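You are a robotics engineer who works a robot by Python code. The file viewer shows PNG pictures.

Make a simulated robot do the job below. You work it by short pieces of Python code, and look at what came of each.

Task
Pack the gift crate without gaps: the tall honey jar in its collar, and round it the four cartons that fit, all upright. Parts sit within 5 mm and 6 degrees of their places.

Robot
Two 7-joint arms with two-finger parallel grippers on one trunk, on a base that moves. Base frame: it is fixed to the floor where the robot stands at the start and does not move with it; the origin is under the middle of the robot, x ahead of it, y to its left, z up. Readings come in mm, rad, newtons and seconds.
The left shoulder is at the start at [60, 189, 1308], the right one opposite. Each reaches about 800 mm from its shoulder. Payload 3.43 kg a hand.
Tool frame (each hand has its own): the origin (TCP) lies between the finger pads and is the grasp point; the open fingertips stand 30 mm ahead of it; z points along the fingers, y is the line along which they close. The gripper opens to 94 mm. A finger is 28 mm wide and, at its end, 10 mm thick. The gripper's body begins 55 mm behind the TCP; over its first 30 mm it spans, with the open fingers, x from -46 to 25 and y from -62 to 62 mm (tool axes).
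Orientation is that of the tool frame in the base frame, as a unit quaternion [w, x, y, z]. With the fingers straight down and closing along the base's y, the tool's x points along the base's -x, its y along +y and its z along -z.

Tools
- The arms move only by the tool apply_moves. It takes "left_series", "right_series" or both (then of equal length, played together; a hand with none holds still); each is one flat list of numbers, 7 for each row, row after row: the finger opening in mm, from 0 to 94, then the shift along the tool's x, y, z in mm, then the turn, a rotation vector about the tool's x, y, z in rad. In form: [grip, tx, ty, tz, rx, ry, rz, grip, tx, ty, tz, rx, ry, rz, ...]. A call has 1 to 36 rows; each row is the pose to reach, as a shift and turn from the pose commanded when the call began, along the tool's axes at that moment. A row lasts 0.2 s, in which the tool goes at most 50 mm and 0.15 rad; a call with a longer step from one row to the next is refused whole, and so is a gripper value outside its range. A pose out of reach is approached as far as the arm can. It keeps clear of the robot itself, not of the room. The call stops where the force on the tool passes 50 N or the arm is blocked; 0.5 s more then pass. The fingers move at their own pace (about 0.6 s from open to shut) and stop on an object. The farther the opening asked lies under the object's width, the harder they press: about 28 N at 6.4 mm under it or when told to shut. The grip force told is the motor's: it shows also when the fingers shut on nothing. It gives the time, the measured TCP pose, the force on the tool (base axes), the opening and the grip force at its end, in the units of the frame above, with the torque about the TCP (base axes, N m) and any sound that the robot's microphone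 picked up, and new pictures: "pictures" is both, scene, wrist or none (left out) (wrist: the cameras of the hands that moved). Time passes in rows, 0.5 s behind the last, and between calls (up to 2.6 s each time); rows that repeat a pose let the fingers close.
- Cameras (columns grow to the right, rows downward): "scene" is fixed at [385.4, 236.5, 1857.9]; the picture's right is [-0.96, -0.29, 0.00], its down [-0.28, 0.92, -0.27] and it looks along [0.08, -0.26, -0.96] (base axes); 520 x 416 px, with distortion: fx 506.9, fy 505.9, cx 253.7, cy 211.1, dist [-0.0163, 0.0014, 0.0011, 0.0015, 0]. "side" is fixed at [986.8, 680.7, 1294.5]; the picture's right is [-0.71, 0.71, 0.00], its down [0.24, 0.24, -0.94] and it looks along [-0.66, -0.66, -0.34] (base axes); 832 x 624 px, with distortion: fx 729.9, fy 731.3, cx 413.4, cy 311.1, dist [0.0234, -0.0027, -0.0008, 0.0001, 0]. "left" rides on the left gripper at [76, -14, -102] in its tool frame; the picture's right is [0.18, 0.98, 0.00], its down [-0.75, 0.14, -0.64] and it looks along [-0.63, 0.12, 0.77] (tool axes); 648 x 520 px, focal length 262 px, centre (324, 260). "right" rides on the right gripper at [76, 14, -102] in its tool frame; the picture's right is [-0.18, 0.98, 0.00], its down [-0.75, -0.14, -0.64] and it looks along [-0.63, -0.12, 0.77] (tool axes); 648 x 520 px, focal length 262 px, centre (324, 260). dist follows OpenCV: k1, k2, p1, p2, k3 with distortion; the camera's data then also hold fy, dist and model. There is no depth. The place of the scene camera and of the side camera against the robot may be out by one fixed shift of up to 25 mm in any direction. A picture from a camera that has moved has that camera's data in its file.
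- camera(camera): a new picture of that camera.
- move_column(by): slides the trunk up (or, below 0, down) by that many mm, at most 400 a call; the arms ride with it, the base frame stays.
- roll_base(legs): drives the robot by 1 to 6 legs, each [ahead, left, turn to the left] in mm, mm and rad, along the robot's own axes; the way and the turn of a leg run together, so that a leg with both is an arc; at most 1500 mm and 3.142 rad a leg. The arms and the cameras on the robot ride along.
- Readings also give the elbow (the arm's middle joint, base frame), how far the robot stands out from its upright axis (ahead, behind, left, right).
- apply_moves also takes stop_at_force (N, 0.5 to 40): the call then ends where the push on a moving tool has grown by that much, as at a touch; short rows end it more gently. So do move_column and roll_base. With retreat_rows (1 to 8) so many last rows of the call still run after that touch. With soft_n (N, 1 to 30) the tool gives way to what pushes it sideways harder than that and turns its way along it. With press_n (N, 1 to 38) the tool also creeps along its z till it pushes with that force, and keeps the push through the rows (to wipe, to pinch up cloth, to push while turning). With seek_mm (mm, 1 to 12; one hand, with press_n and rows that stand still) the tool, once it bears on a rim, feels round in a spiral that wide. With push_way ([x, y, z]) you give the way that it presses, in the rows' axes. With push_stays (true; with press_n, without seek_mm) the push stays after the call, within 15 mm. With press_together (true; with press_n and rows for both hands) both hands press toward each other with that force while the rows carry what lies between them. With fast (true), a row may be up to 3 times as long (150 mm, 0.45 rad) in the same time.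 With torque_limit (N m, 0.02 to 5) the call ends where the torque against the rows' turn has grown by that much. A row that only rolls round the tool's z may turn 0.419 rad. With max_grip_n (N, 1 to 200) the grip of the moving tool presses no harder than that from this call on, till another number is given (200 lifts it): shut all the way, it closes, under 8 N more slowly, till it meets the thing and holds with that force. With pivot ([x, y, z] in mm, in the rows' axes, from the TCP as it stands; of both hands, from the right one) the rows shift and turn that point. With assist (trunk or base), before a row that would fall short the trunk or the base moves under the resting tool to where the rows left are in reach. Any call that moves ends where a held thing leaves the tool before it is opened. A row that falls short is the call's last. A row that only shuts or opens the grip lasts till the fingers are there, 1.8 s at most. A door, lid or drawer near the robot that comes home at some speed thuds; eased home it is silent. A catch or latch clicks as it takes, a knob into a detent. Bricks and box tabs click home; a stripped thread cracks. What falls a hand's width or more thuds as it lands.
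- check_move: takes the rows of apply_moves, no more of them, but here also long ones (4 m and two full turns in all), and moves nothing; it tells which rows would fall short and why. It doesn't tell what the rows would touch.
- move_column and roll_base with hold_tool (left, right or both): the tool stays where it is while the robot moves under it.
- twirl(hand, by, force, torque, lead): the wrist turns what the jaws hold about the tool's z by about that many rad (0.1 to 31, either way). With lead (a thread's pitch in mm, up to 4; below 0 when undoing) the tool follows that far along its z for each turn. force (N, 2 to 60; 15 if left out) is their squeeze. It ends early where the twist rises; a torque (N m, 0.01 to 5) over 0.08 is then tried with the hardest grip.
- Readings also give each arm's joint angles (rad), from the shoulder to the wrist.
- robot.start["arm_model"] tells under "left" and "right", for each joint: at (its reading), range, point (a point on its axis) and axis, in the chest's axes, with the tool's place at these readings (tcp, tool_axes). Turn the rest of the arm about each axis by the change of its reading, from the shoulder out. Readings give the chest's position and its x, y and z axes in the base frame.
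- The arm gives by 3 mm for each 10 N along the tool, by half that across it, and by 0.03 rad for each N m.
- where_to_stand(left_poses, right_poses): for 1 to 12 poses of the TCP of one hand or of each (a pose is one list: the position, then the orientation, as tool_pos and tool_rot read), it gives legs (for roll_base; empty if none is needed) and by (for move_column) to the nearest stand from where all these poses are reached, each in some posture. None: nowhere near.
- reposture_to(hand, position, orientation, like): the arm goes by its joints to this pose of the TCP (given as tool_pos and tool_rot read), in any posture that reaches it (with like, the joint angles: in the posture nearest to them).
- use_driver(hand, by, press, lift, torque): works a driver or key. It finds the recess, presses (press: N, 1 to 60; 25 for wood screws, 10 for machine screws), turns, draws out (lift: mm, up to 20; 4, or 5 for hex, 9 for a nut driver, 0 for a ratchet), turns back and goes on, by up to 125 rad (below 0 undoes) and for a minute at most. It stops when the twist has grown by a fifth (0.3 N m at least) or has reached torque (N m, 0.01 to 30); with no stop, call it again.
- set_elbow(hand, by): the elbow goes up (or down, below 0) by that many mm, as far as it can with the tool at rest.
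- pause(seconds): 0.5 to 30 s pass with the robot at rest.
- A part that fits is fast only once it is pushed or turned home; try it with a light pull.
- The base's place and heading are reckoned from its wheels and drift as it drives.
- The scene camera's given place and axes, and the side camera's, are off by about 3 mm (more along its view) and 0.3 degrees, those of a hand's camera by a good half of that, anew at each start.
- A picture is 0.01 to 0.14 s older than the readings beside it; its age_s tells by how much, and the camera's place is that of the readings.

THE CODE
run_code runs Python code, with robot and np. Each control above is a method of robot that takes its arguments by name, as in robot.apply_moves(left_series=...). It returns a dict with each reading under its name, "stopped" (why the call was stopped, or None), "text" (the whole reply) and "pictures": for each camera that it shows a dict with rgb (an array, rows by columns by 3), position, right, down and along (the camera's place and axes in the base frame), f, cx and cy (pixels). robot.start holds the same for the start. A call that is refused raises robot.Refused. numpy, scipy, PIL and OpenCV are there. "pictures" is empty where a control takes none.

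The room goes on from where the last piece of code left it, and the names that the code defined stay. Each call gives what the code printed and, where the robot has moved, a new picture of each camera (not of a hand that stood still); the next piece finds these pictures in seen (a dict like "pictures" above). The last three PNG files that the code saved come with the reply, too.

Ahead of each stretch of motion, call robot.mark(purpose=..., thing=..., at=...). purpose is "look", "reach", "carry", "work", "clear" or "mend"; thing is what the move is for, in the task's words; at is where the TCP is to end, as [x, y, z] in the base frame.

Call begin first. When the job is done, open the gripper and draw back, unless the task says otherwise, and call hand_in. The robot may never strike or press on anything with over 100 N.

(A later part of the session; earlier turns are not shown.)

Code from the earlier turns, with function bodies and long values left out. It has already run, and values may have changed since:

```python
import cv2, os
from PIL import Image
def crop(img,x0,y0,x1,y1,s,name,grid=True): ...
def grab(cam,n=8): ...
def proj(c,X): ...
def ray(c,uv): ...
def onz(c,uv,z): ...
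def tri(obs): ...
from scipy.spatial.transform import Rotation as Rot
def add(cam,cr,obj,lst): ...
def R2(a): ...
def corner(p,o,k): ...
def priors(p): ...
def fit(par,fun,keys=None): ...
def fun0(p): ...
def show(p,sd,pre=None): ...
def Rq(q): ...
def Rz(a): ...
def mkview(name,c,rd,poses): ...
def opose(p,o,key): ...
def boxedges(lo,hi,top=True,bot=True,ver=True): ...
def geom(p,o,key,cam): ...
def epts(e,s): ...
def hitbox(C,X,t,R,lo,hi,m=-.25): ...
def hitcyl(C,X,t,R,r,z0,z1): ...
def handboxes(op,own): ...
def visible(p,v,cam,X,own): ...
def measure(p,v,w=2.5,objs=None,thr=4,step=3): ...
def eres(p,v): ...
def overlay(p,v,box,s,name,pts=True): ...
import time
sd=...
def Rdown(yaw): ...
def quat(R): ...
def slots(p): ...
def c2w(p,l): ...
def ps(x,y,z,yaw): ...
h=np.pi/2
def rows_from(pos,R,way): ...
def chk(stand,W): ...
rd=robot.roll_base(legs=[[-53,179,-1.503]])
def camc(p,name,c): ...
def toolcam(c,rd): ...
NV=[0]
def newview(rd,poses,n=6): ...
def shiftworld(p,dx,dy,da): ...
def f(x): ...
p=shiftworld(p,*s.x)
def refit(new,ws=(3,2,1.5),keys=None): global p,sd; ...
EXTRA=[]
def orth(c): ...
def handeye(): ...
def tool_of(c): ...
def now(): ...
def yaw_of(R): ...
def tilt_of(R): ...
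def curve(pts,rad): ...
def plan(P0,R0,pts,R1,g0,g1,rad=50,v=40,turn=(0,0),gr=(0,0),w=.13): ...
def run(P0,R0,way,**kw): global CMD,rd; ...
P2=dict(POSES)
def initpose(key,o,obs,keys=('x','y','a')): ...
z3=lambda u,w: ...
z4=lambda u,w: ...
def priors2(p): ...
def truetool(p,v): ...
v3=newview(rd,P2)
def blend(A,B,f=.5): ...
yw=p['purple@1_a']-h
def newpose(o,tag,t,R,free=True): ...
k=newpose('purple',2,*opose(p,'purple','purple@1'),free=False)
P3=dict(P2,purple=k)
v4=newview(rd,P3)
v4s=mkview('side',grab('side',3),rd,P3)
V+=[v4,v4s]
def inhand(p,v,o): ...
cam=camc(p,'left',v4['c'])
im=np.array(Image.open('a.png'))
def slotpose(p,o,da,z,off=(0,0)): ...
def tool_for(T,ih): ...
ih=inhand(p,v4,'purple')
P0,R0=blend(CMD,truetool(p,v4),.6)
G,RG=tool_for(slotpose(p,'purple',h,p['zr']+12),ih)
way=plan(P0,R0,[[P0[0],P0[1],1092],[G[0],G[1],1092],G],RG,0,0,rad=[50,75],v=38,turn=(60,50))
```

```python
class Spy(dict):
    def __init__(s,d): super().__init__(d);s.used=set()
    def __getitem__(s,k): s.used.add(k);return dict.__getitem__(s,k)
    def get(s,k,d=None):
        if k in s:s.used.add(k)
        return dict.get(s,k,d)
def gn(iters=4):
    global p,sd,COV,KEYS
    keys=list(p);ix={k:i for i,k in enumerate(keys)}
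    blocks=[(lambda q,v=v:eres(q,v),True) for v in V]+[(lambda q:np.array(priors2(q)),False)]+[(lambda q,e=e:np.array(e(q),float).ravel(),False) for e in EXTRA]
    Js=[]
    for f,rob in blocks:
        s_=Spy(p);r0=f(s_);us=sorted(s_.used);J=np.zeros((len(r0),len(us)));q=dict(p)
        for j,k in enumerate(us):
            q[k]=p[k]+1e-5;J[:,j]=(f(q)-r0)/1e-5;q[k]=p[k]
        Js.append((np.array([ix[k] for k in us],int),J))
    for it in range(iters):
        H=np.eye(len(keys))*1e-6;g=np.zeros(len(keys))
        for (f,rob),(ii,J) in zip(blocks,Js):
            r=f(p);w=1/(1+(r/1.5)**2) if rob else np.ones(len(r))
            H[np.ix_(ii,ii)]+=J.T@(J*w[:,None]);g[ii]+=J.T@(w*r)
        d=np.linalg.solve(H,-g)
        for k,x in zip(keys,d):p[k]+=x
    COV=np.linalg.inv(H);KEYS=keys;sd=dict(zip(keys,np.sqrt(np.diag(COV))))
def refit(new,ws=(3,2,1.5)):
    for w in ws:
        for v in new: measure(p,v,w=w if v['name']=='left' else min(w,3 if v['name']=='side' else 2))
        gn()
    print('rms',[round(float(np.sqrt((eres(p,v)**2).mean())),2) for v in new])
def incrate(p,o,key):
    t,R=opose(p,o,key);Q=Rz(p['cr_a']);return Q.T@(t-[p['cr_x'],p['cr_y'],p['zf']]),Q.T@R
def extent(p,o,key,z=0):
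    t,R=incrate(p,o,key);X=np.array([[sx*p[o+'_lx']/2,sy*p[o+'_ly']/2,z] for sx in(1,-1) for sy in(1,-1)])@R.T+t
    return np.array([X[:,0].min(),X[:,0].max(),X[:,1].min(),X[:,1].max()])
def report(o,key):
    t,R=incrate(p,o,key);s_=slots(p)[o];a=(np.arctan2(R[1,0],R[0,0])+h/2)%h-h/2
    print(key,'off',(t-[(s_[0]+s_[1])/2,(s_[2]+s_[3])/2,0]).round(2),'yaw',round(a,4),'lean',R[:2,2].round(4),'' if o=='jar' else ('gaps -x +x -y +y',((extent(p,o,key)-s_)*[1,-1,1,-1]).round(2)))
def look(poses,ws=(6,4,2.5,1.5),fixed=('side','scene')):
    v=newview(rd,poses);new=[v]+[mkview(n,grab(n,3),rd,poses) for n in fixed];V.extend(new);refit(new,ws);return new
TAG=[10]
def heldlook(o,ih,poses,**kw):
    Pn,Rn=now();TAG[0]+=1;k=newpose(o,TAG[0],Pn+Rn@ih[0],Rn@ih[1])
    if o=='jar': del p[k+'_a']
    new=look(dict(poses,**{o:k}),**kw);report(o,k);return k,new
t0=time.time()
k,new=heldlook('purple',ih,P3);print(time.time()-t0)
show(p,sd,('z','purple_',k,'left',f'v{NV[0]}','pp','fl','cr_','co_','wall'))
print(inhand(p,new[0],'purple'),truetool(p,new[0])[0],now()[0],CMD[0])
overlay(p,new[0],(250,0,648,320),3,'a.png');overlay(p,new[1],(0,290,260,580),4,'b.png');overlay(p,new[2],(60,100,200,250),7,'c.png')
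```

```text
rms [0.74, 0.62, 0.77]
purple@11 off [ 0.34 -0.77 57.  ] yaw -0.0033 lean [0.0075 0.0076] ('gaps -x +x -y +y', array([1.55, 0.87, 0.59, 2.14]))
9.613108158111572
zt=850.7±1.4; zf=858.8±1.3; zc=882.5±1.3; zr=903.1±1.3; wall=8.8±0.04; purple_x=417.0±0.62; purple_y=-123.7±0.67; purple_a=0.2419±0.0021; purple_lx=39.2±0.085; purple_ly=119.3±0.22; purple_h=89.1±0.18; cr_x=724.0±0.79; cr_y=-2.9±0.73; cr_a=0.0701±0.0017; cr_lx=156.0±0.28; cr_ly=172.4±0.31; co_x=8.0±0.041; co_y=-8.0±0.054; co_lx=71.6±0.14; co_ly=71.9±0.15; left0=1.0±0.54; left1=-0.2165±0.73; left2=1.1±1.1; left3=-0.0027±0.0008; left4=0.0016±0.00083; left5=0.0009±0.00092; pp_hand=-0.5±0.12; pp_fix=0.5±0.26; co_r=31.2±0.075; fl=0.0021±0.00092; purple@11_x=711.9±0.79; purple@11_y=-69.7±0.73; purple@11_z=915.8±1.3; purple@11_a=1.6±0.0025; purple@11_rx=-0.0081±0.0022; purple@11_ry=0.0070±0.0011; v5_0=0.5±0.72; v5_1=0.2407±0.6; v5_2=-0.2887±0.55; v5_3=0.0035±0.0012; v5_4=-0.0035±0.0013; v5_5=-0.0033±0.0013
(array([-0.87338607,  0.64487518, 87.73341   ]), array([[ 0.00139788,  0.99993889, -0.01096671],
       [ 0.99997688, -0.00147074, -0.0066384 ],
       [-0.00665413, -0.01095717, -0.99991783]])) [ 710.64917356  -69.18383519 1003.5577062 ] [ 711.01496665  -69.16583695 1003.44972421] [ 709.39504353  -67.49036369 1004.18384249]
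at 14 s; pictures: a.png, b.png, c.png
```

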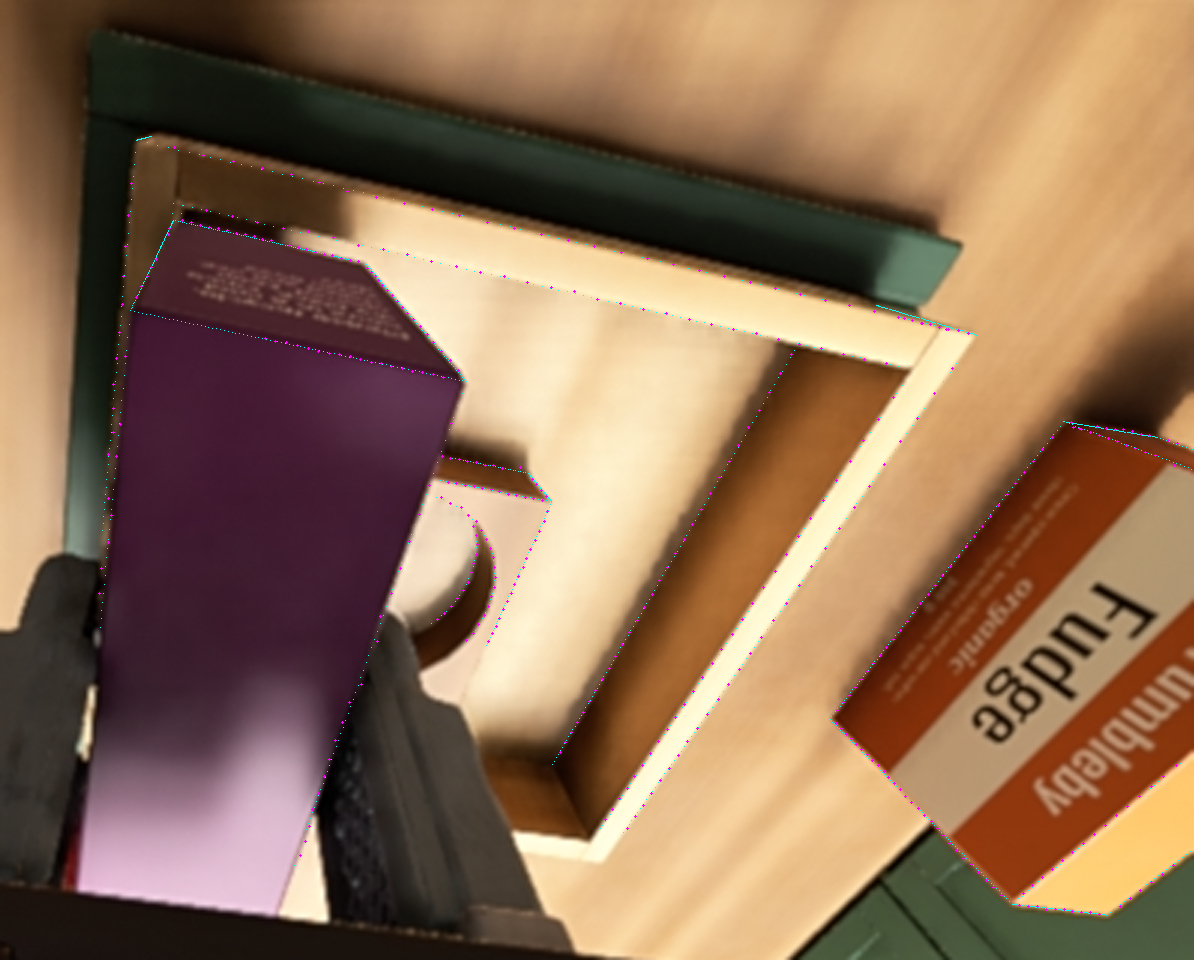

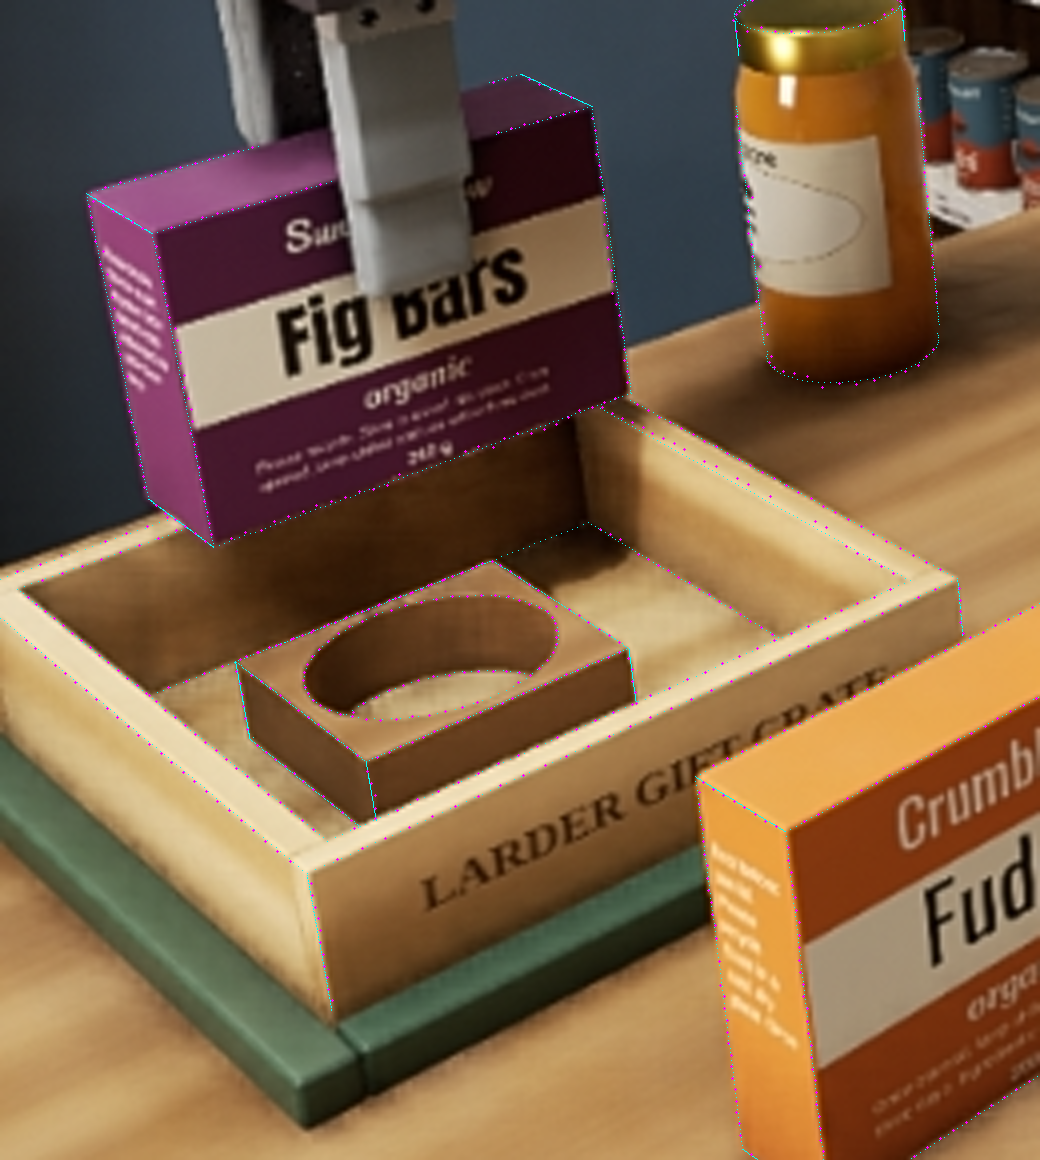

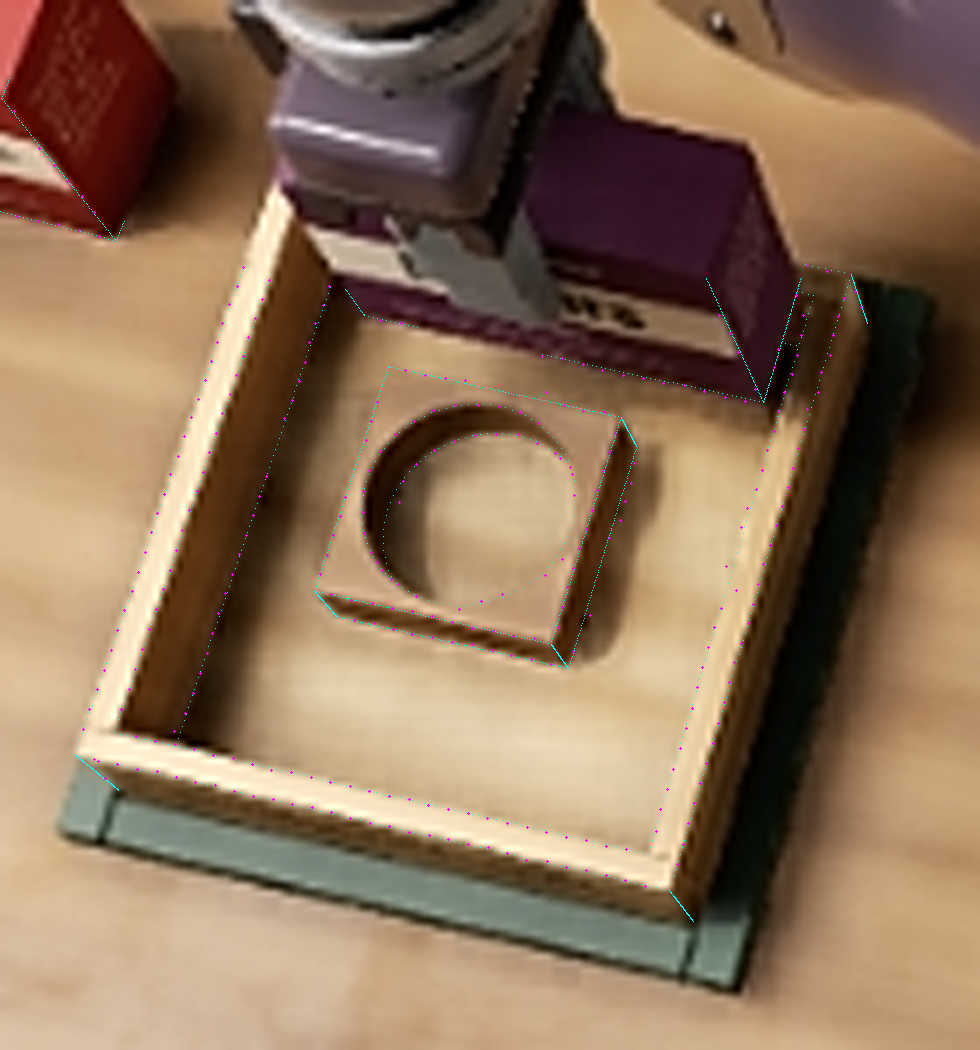

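```python
def lower(o,da,v,steps,F=5,rotgain=1.,grip=0,**kw):
    P0,R0=truetool(p,v);ih=inhand(p,v,o);t0,Ro=opose(p,o,v['poses'][o]);way=[]
    for ox,oy,z in steps:
        t,R=slotpose(p,o,da,p['zf']+z,(ox,oy))
        if o=='jar':R=np.eye(3)
        R=blend((t0,Ro),(t,R),rotgain)[1]
        way.append((grip,*tool_for((t,R),ih)))
    print('shift',(way[-1][1]-P0).round(2),Rot.from_matrix(way[-1][2]@R0.T).as_rotvec().round(4))
    run(P0,R0,way,stop_at_force=F,**kw);return ih
ih=lower('purple',h,new[0],[(.8,.7,52),(.8,.7,47),(.8,.7,42),(.5,.4,37),(.2,.2,33),(0,0,29)],rotgain=.7)
k,new=heldlook('purple',ih,P3)
overlay(p,new[0],(250,0,648,320),3,'a.png');overlay(p,new[1],(0,290,260,580),4,'b.png')
```

```text
shift [ -0.82   0.24 -28.  ] [ 0.0057 -0.0049  0.0023]
6 rows; stopped None pos [709.5, -67.6, 974.9] err [-1.1  0.2 -0.7] [ 0.0035 -0.0014  0.0064] F [-0.1, 0.3, -2.8] M [-0.01, 0.03, 0.0] open 43.9 28.0 chest [80.1, 152.8, 1307.7] []
rms [0.64, 0.6, 0.76]
purple@12 off [-0.52 -0.27 28.86] yaw 0.0037 lean [ 0.0002 -0.0004] ('gaps -x +x -y +y', array([0.75, 1.79, 1.08, 1.62]))
at 16 s; pictures: scene, left, side, a.png, b.png
```

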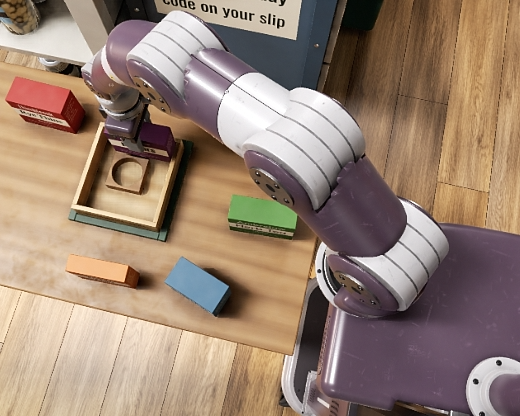

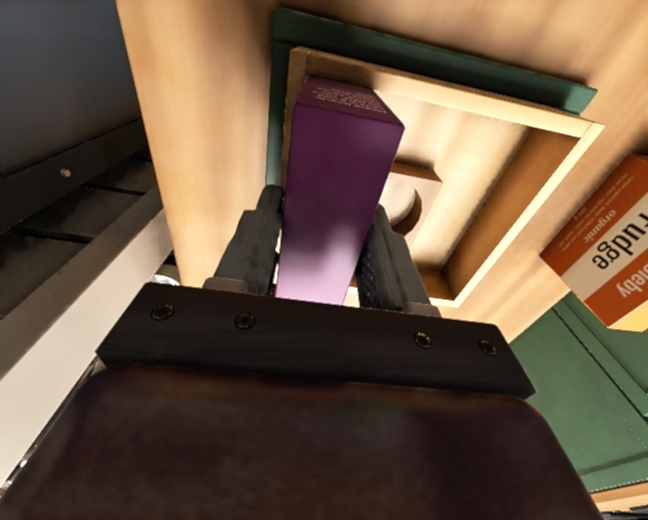

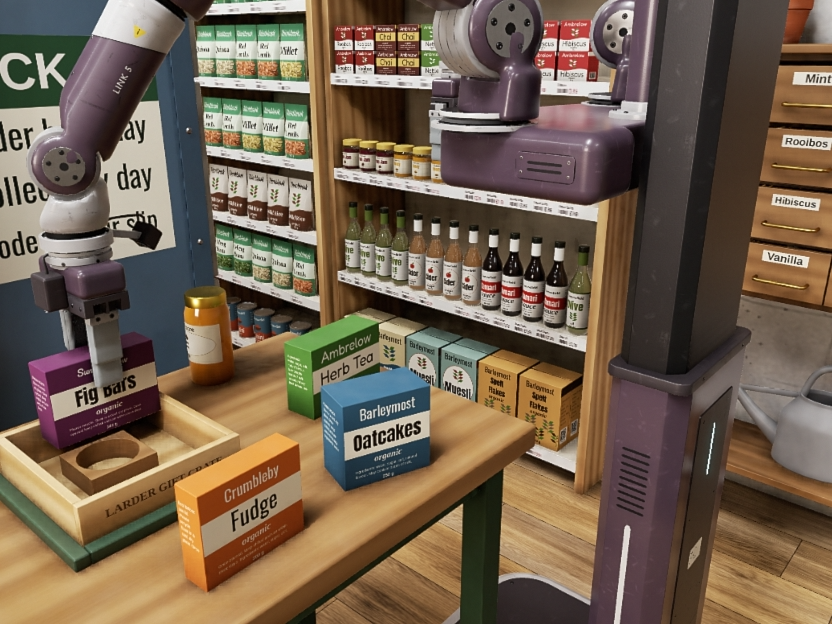

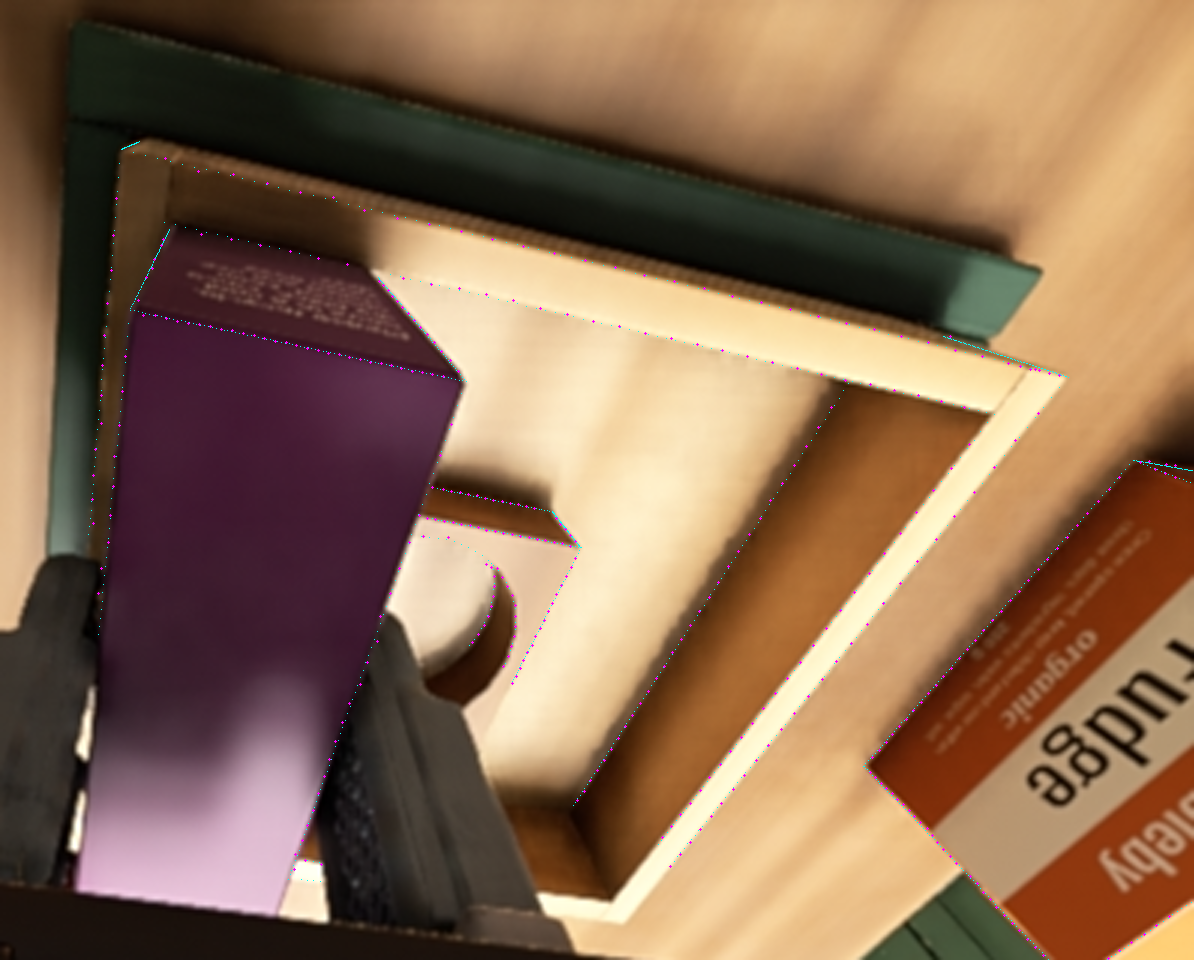

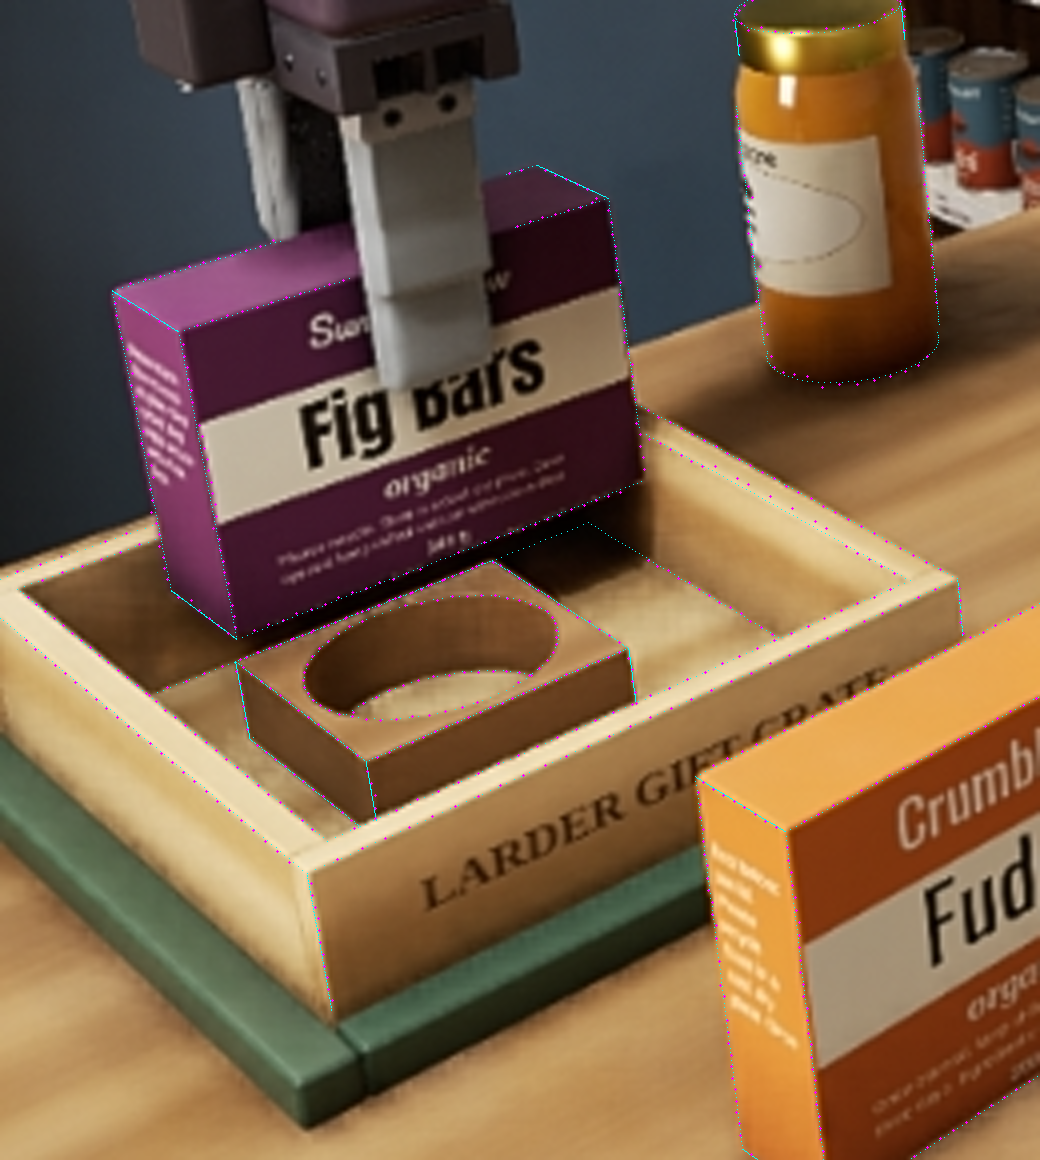

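```python
ih=lower('purple',h,new[0],[(-.4,-.3,z) for z in(24,19,14,9,4.5,1.5,0,-1.2)],rotgain=0.)
k,new=heldlook('purple',ih,P3)
```

```text
shift [ 1.200e-01 -2.000e-02 -3.006e+01] [-0. -0.  0.]
8 rows; stopped None pos [708.4, -68.2, 946.6] err [0.29 1.19 1.43] [-0.0005  0.0013  0.0026] F [0.8, -1.0, 0.5] M [-0.1, 0.09, 0.04] open 43.9 28.1 chest [79.9, 152.9, 1307.8] []
rms [0.71, 0.6, 0.78]
purple@13 off [-0.09 -0.14  0.18] yaw 0.0055 lean [0.0023 0.0012] ('gaps -x +x -y +y', array([1.16, 1.35, 1.1 , 1.39]))
at 18 s; pictures: scene, left, side
```

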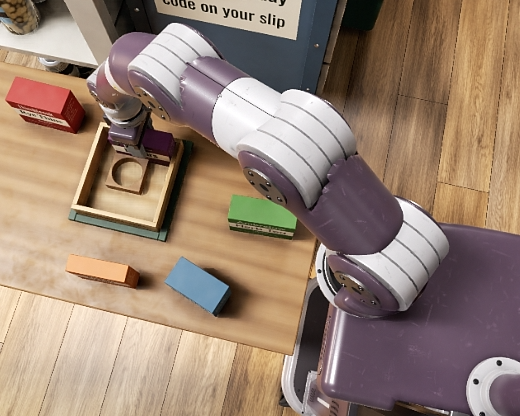

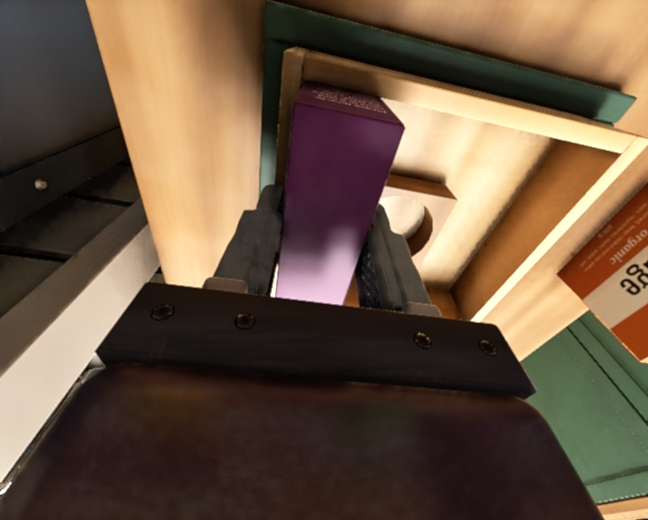

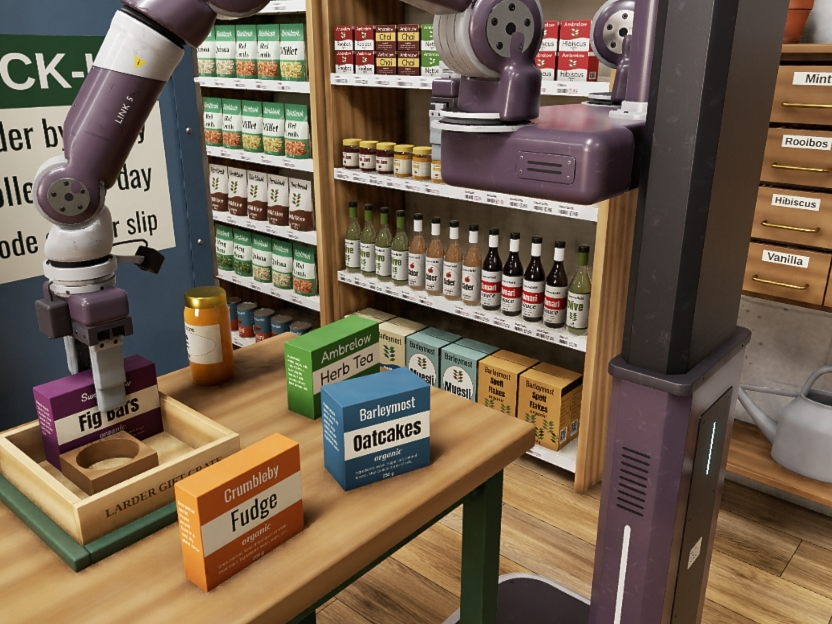

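```python
def release_and_go(v,gopen,zup,G,yw,g1,thing,nxt,zg,rad=(25,25),hold=2):
    P0,R0=blend(CMD,truetool(p,v),.6)
    robot.mark(purpose='clear',thing=thing,at=[float(P0[0]),float(P0[1]),float(P0[2])])
    run(P0,R0,[(gopen,P0,R0)])
    way=plan(P0,R0,[[P0[0],P0[1],zup],[G[0],G[1],zup],G],Rdown(yw),gopen,g1,rad=list(rad),v=40,turn=(55,15),gr=(55,15))
    c=robot.check_move(left_series=rows_from(P0,R0,way))['text'];print(c);assert c.startswith('every row')
    robot.mark(purpose='reach',thing=nxt,at=[float(G[0]),float(G[1]),float(zg)])
    run(P0,R0,way)
def placed(o,k):
    TAG[0]+=1;kk=newpose(o,TAG[0],*opose(p,o,k),free=False);del p[kk+'_z']
    if o=='jar':del p[kk+'_a']
    return kk
zg=p['zt']+p['green_h']-10
release_and_go(new[0],60,1020,[p['green_x'],p['green_y'],988],p['green_a'],72,'Fig Bars carton','Herb Tea carton',zg)
PS=dict(P3,purple=placed('purple',k))
```

```text
1 rows; stopped None pos [709.4, -68.5, 944.1] err [-1.53  0.63 -1.34] [0.0011 0.0019 0.0018] F [-0.1, 0.4, 0.4] M [-0.03, -0.01, -0.03] open 59.9 0.2 chest [79.7, 152.9, 1307.7] []
every row is in reach
13 rows; stopped None pos [438.1, 5.6, 986.9] err [-0.67  0.24 -1.01] [ 0.0065 -0.0019 -0.002 ] F [0.1, 0.5, -0.7] M [-0.02, -0.01, -0.01] open 71.9 0.1 chest [78.5, 153.2, 1304.8] []
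at 22 s; pictures: scene, left, side
```

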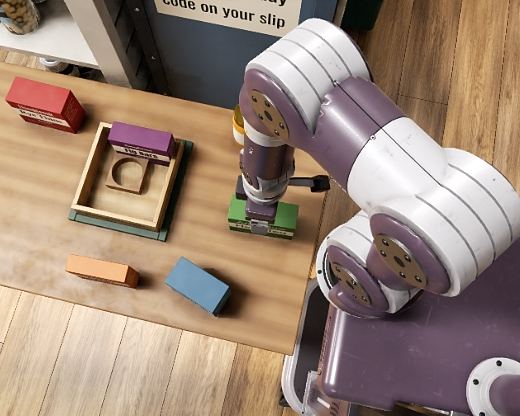

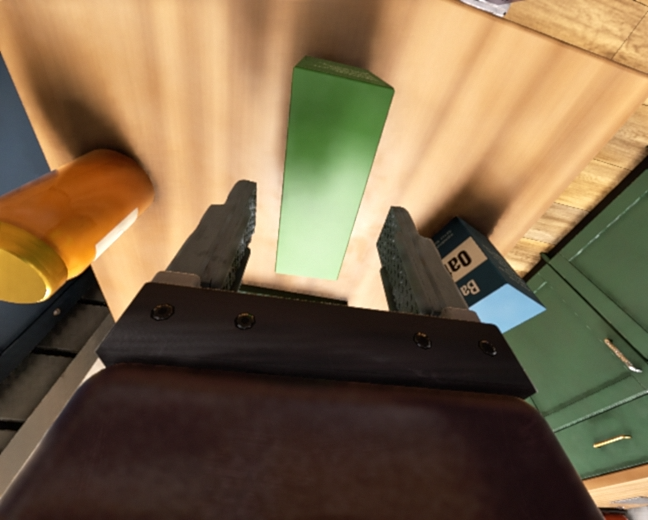

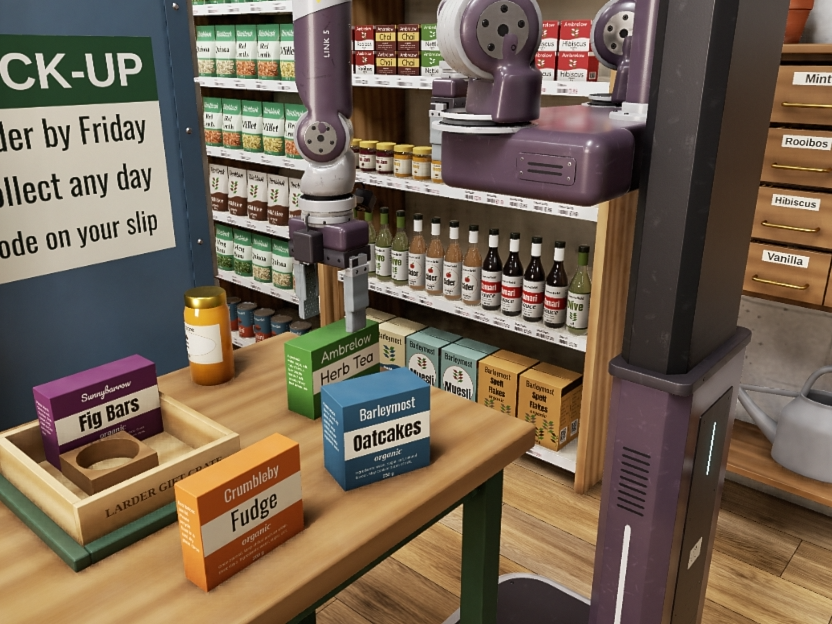

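```python
_mk,_vis=mkview,visible
def mkview(name,c,rd,poses):
    v=_mk(name,c,rd,poses);v['elbow']=np.array(rd['left_elbow']);return v
def visible(p,v,cam,X,own):
    vis=_vis(p,v,cam,X,own)
    if v['name']=='scene' and 'elbow' in v:
        W_=v['hands']['left'][0]+[0,0,205];E_=v['elbow'];S_=np.array([271,108,1400.])
        d=X-cam['position'];d/=np.linalg.norm(d,axis=1)[:,None]
        for a,b,r in[(W_,E_,70),(E_,S_,100)]:
            for t in np.linspace(0,1,7): vis&=np.linalg.norm(np.cross(d,a+(b-a)*t-cam['position']),axis=1)>r
    return vis
new=look(PS);report('purple',PS['purple'])
T=truetool(p,new[0]);print(T[0],yaw_of(T[1]),tilt_of(T[1]));show(p,sd,('green','z','left',f'v{NV[0]}'))
def grasp(v,G,yw,g0,g1):
    P0,R0=blend(CMD,truetool(p,v),.7);assert np.linalg.norm((P0-G)[:2])<5
    way=plan(P0,R0,[G],Rdown(yw),g0,g1,v=18)+[(0,G,Rdown(yw))];run(P0,R0,way)
assert np.sqrt((eres(p,new[0])**2).mean())<1.5
grasp(new[0],np.array([p['green_x'],p['green_y'],p['zt']+p['green_h']-10]),p['green_a'],72,64)
```

```text
rms [0.7, 0.59, 0.7]
purple@14 off [ 0.02 -0.04  0.  ] yaw 0.0105 lean [0. 0.] ('gaps -x +x -y +y', array([1.2 , 1.16, 0.9 , 0.99]))
[437.6046125    5.53875682 986.32504264] 0.13324813213024655 [ 0.00349545 -0.00295665]
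zt=850.1±1.3; zf=858.2±1.3; zc=881.9±1.2; zr=902.6±1.2; green_x=437.5±0.43; green_y=4.9±0.42; green_a=0.1356±0.0015; green_lx=127.0±0.2; green_ly=47.7±0.092; green_h=93.0±0.15; left0=0.7±0.4; left1=-0.2705±0.71; left2=1.4±0.98; left3=-0.0029±0.00072; left4=0.0017±0.00076; left5=0.0002±0.00088; v8_0=0.2447±0.47; v8_1=0.1046±0.44; v8_2=1.0±0.36; v8_3=-0.0001±0.0011; v8_4=-0.0021±0.00093; v8_5=-0.0024±0.00097
7 rows; stopped None pos [438.3, 6.2, 934.6] err [1.49 0.37 1.21] [ 0.0057  0.007  -0.001 ] F [-1.1, -0.5, -1.3] M [0.01, -0.01, 0.03] open 50.3 27.0 chest [78.5, 153.2, 1304.8] []
at 24 s; pictures: scene, left, side
```

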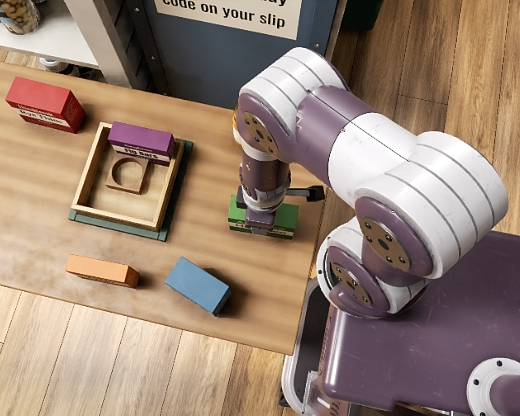

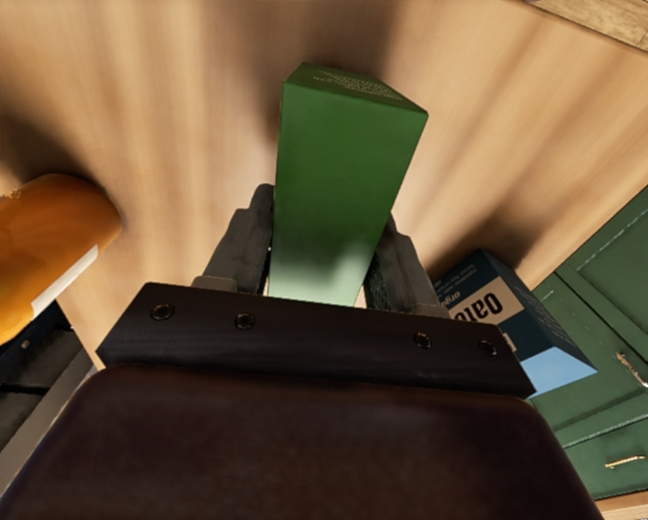

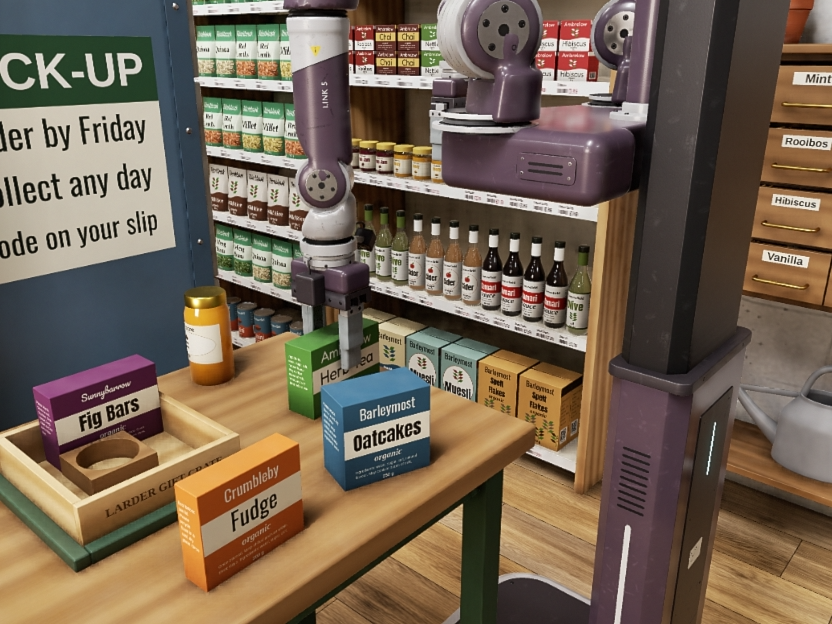

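```python
def gripped(o):
    TAG[0]+=1;k=newpose(o,TAG[0],*opose(p,o,PS[o]),free=True)
    if o=='jar':del p[k+'_a']
    EXTRA.append(lambda p,k=k:[(p[k+'_z']-p['zt'])/.2,p[k+'_rx']/.004,p[k+'_ry']/.004])
    new=look(dict(PS,**{o:k}));ih=inhand(p,new[0],o);print('in hand',ih[0].round(2),ih[1].round(4).tolist());return new,ih
new,ih=gripped('green')
P0,R0=blend(CMD,truetool(p,new[0]),.6)
G,RG=tool_for(slotpose(p,'green',-h,p['zf']+p['purple_h']+10),ih);print(G,yaw_of(RG))
way=plan(P0,R0,[[P0[0],P0[1],G[2]+6],[G[0]-20,G[1],G[2]+6],G],RG,0,0,rad=[80,20],v=36,turn=(75,5))
c=robot.check_move(left_series=rows_from(P0,R0,way))['text'];print(c);assert c.startswith('every row')
robot.mark(purpose='carry',thing='Herb Tea carton',at=[float(G[0]),float(G[1]),942.])
run(P0,R0,way)
k,new=heldlook('green',ih,PS)
overlay(p,new[0],(150,0,648,320),3,'a.png');overlay(p,new[1],(0,250,300,580),4,'b.png')
```

```text
rms [0.82, 0.63, 0.67]
in hand [ 0.11  0.56 85.92] [[-1.0, -0.0025, 0.0025], [-0.0025, 1.0, -0.0073], [-0.0025, -0.0073, -1.0]]
[ 669.66627861   14.20474428 1043.35751791] -1.4974891926824332
every row is in reach
20 rows; stopped None pos [668.5, 14.5, 1042.6] err [-1.22 -0.33 -0.73] [ 0.0086 -0.0019 -0.002 ] F [-0.4, 0.1, -0.4] M [-0.01, 0.03, -0.01] open 50.3 27.3 chest [79.3, 153.6, 1306.5] []
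rms [0.81, 0.66, 0.99]
green@16 off [ -1.03   0.33 100.03] yaw -0.0074 lean [ 0.0088 -0.0143] ('gaps -x +x -y +y', array([0.01, 2.07, 1.6 , 0.93]))
at 29 s; pictures: scene, left, side, a.png, b.png
```

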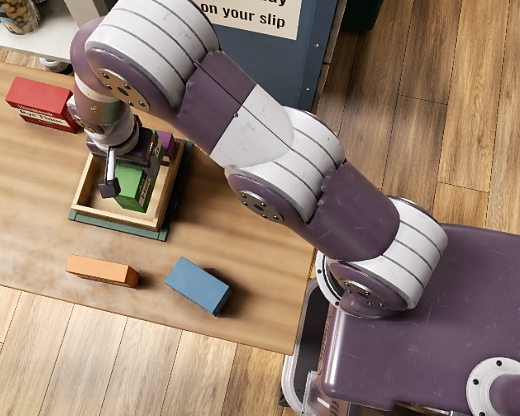

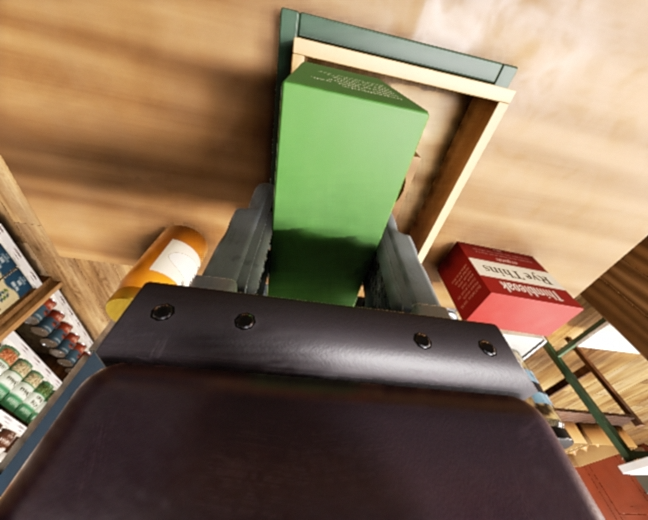

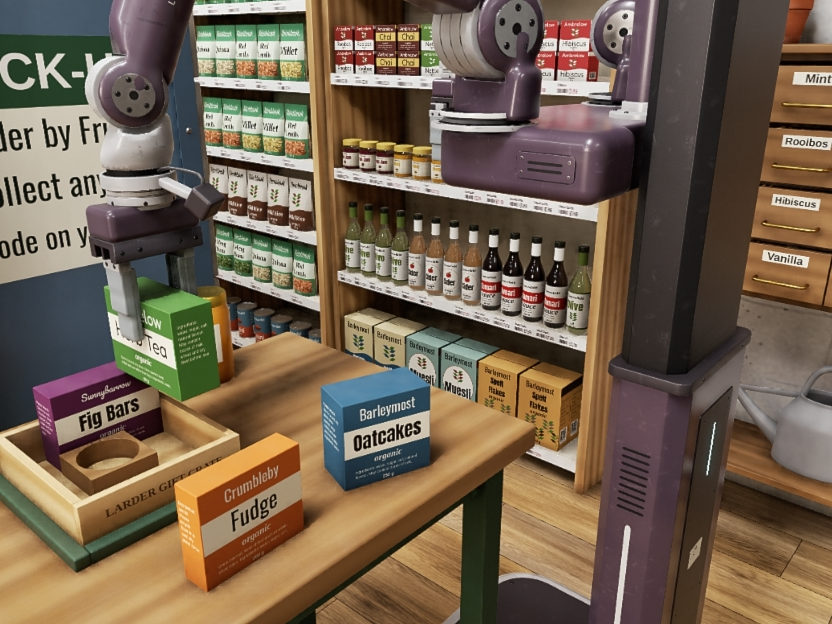

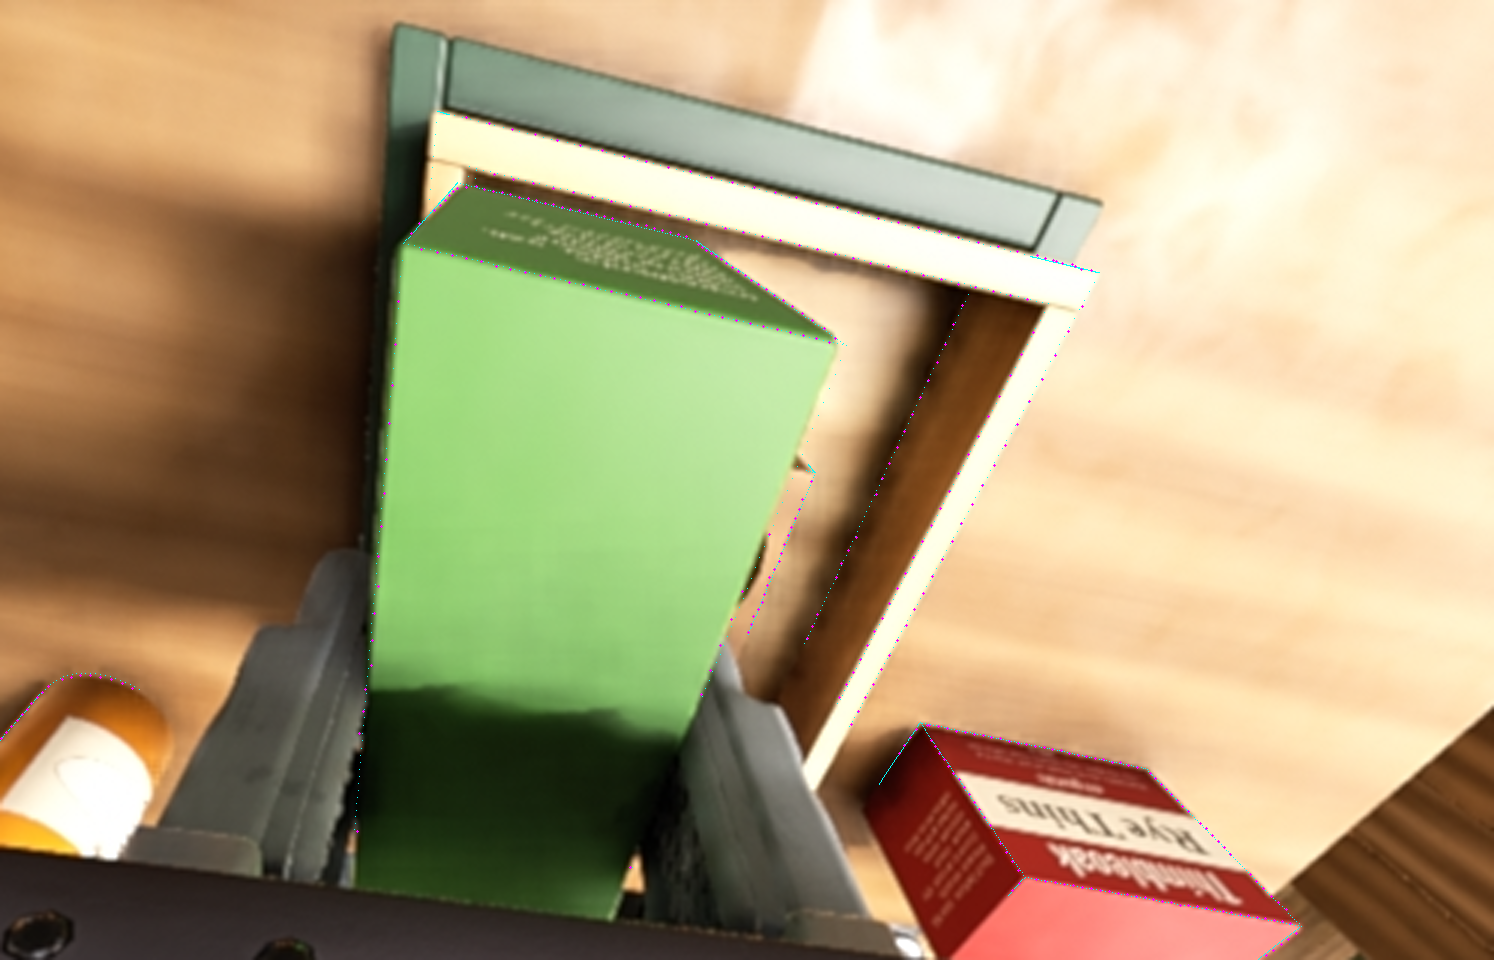

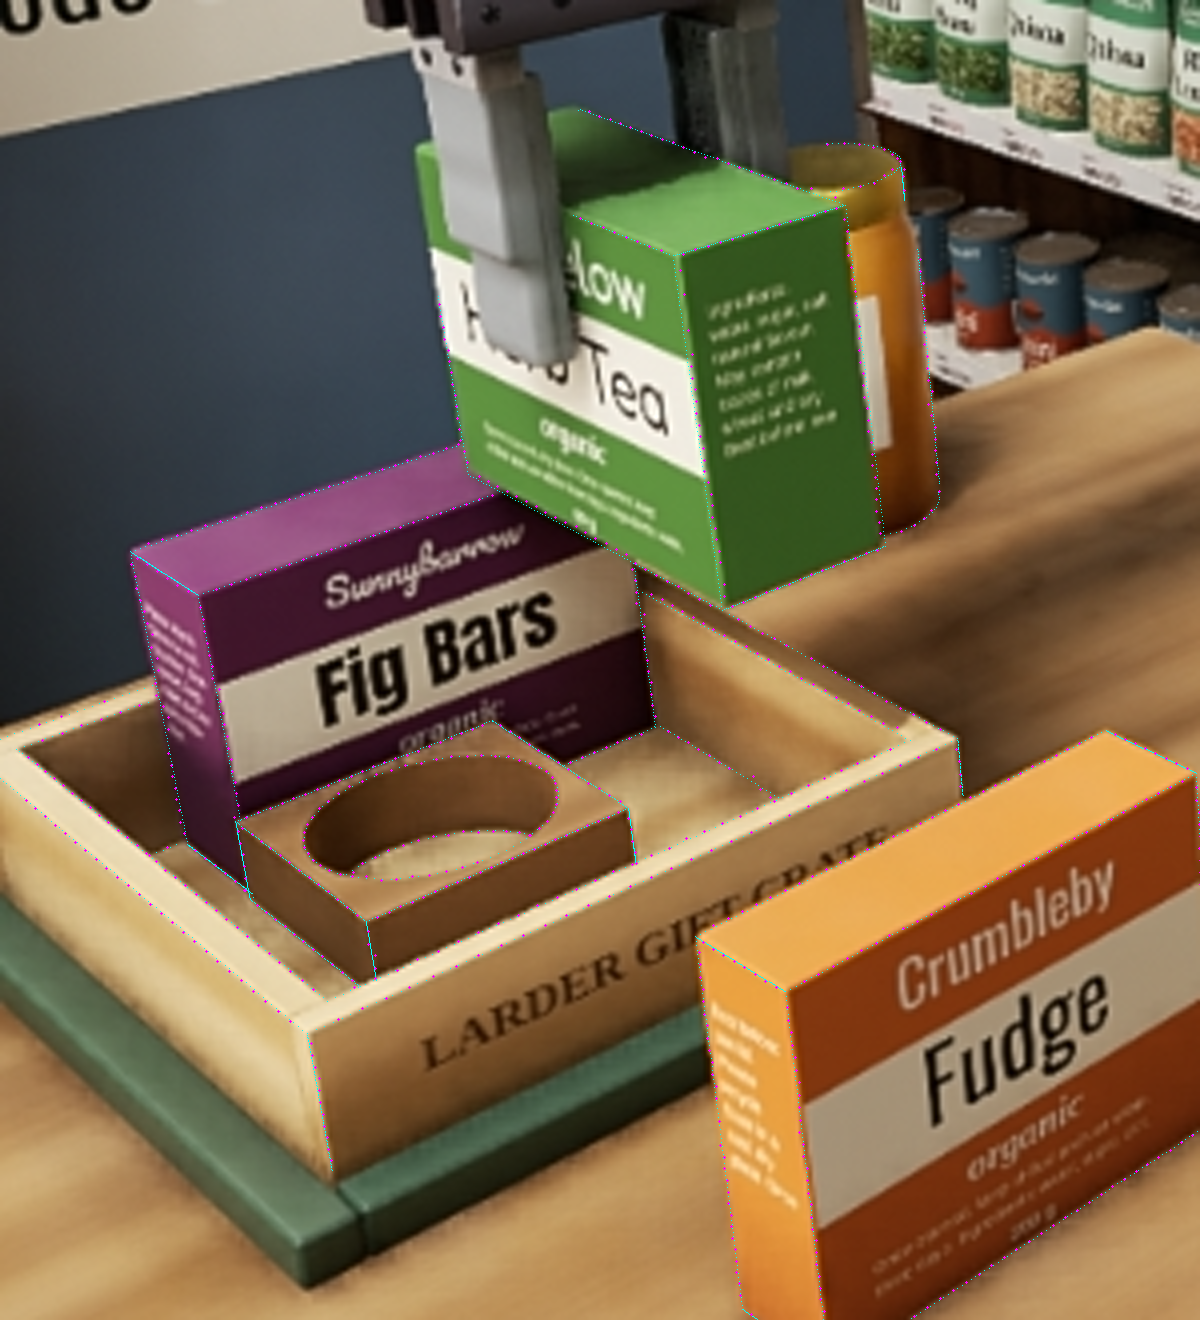

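```python
ih=lower('green',-h,new[0],[(0,.8,95),(.6,.8,90),(.6,.8,84),(.6,.4,76),(.6,0,68),(.6,-.3,60),(.6,-.5,52)],rotgain=.55)
k,new=heldlook('green',ih,PS)
```

```text
shift [  1.23  -0.08 -48.02] [-0.0075 -0.0054  0.0041]
7 rows; stopped None pos [671.9, 13.1, 993.5] err [ 1.39 -1.42 -2.27] [-0.0072  0.0042 -0.004 ] F [0.7, -0.5, -0.9] M [-0.06, 0.03, -0.01] open 50.3 26.9 chest [79.4, 153.6, 1306.5] []
rms [0.91, 0.63, 0.99]
green@17 off [ 1.05 -1.28 50.7 ] yaw -0.0042 lean [ 0.0122 -0.0073] ('gaps -x +x -y +y', array([ 2.42,  0.32, -0.  ,  2.56]))
at 31 s; pictures: scene, left, side
```

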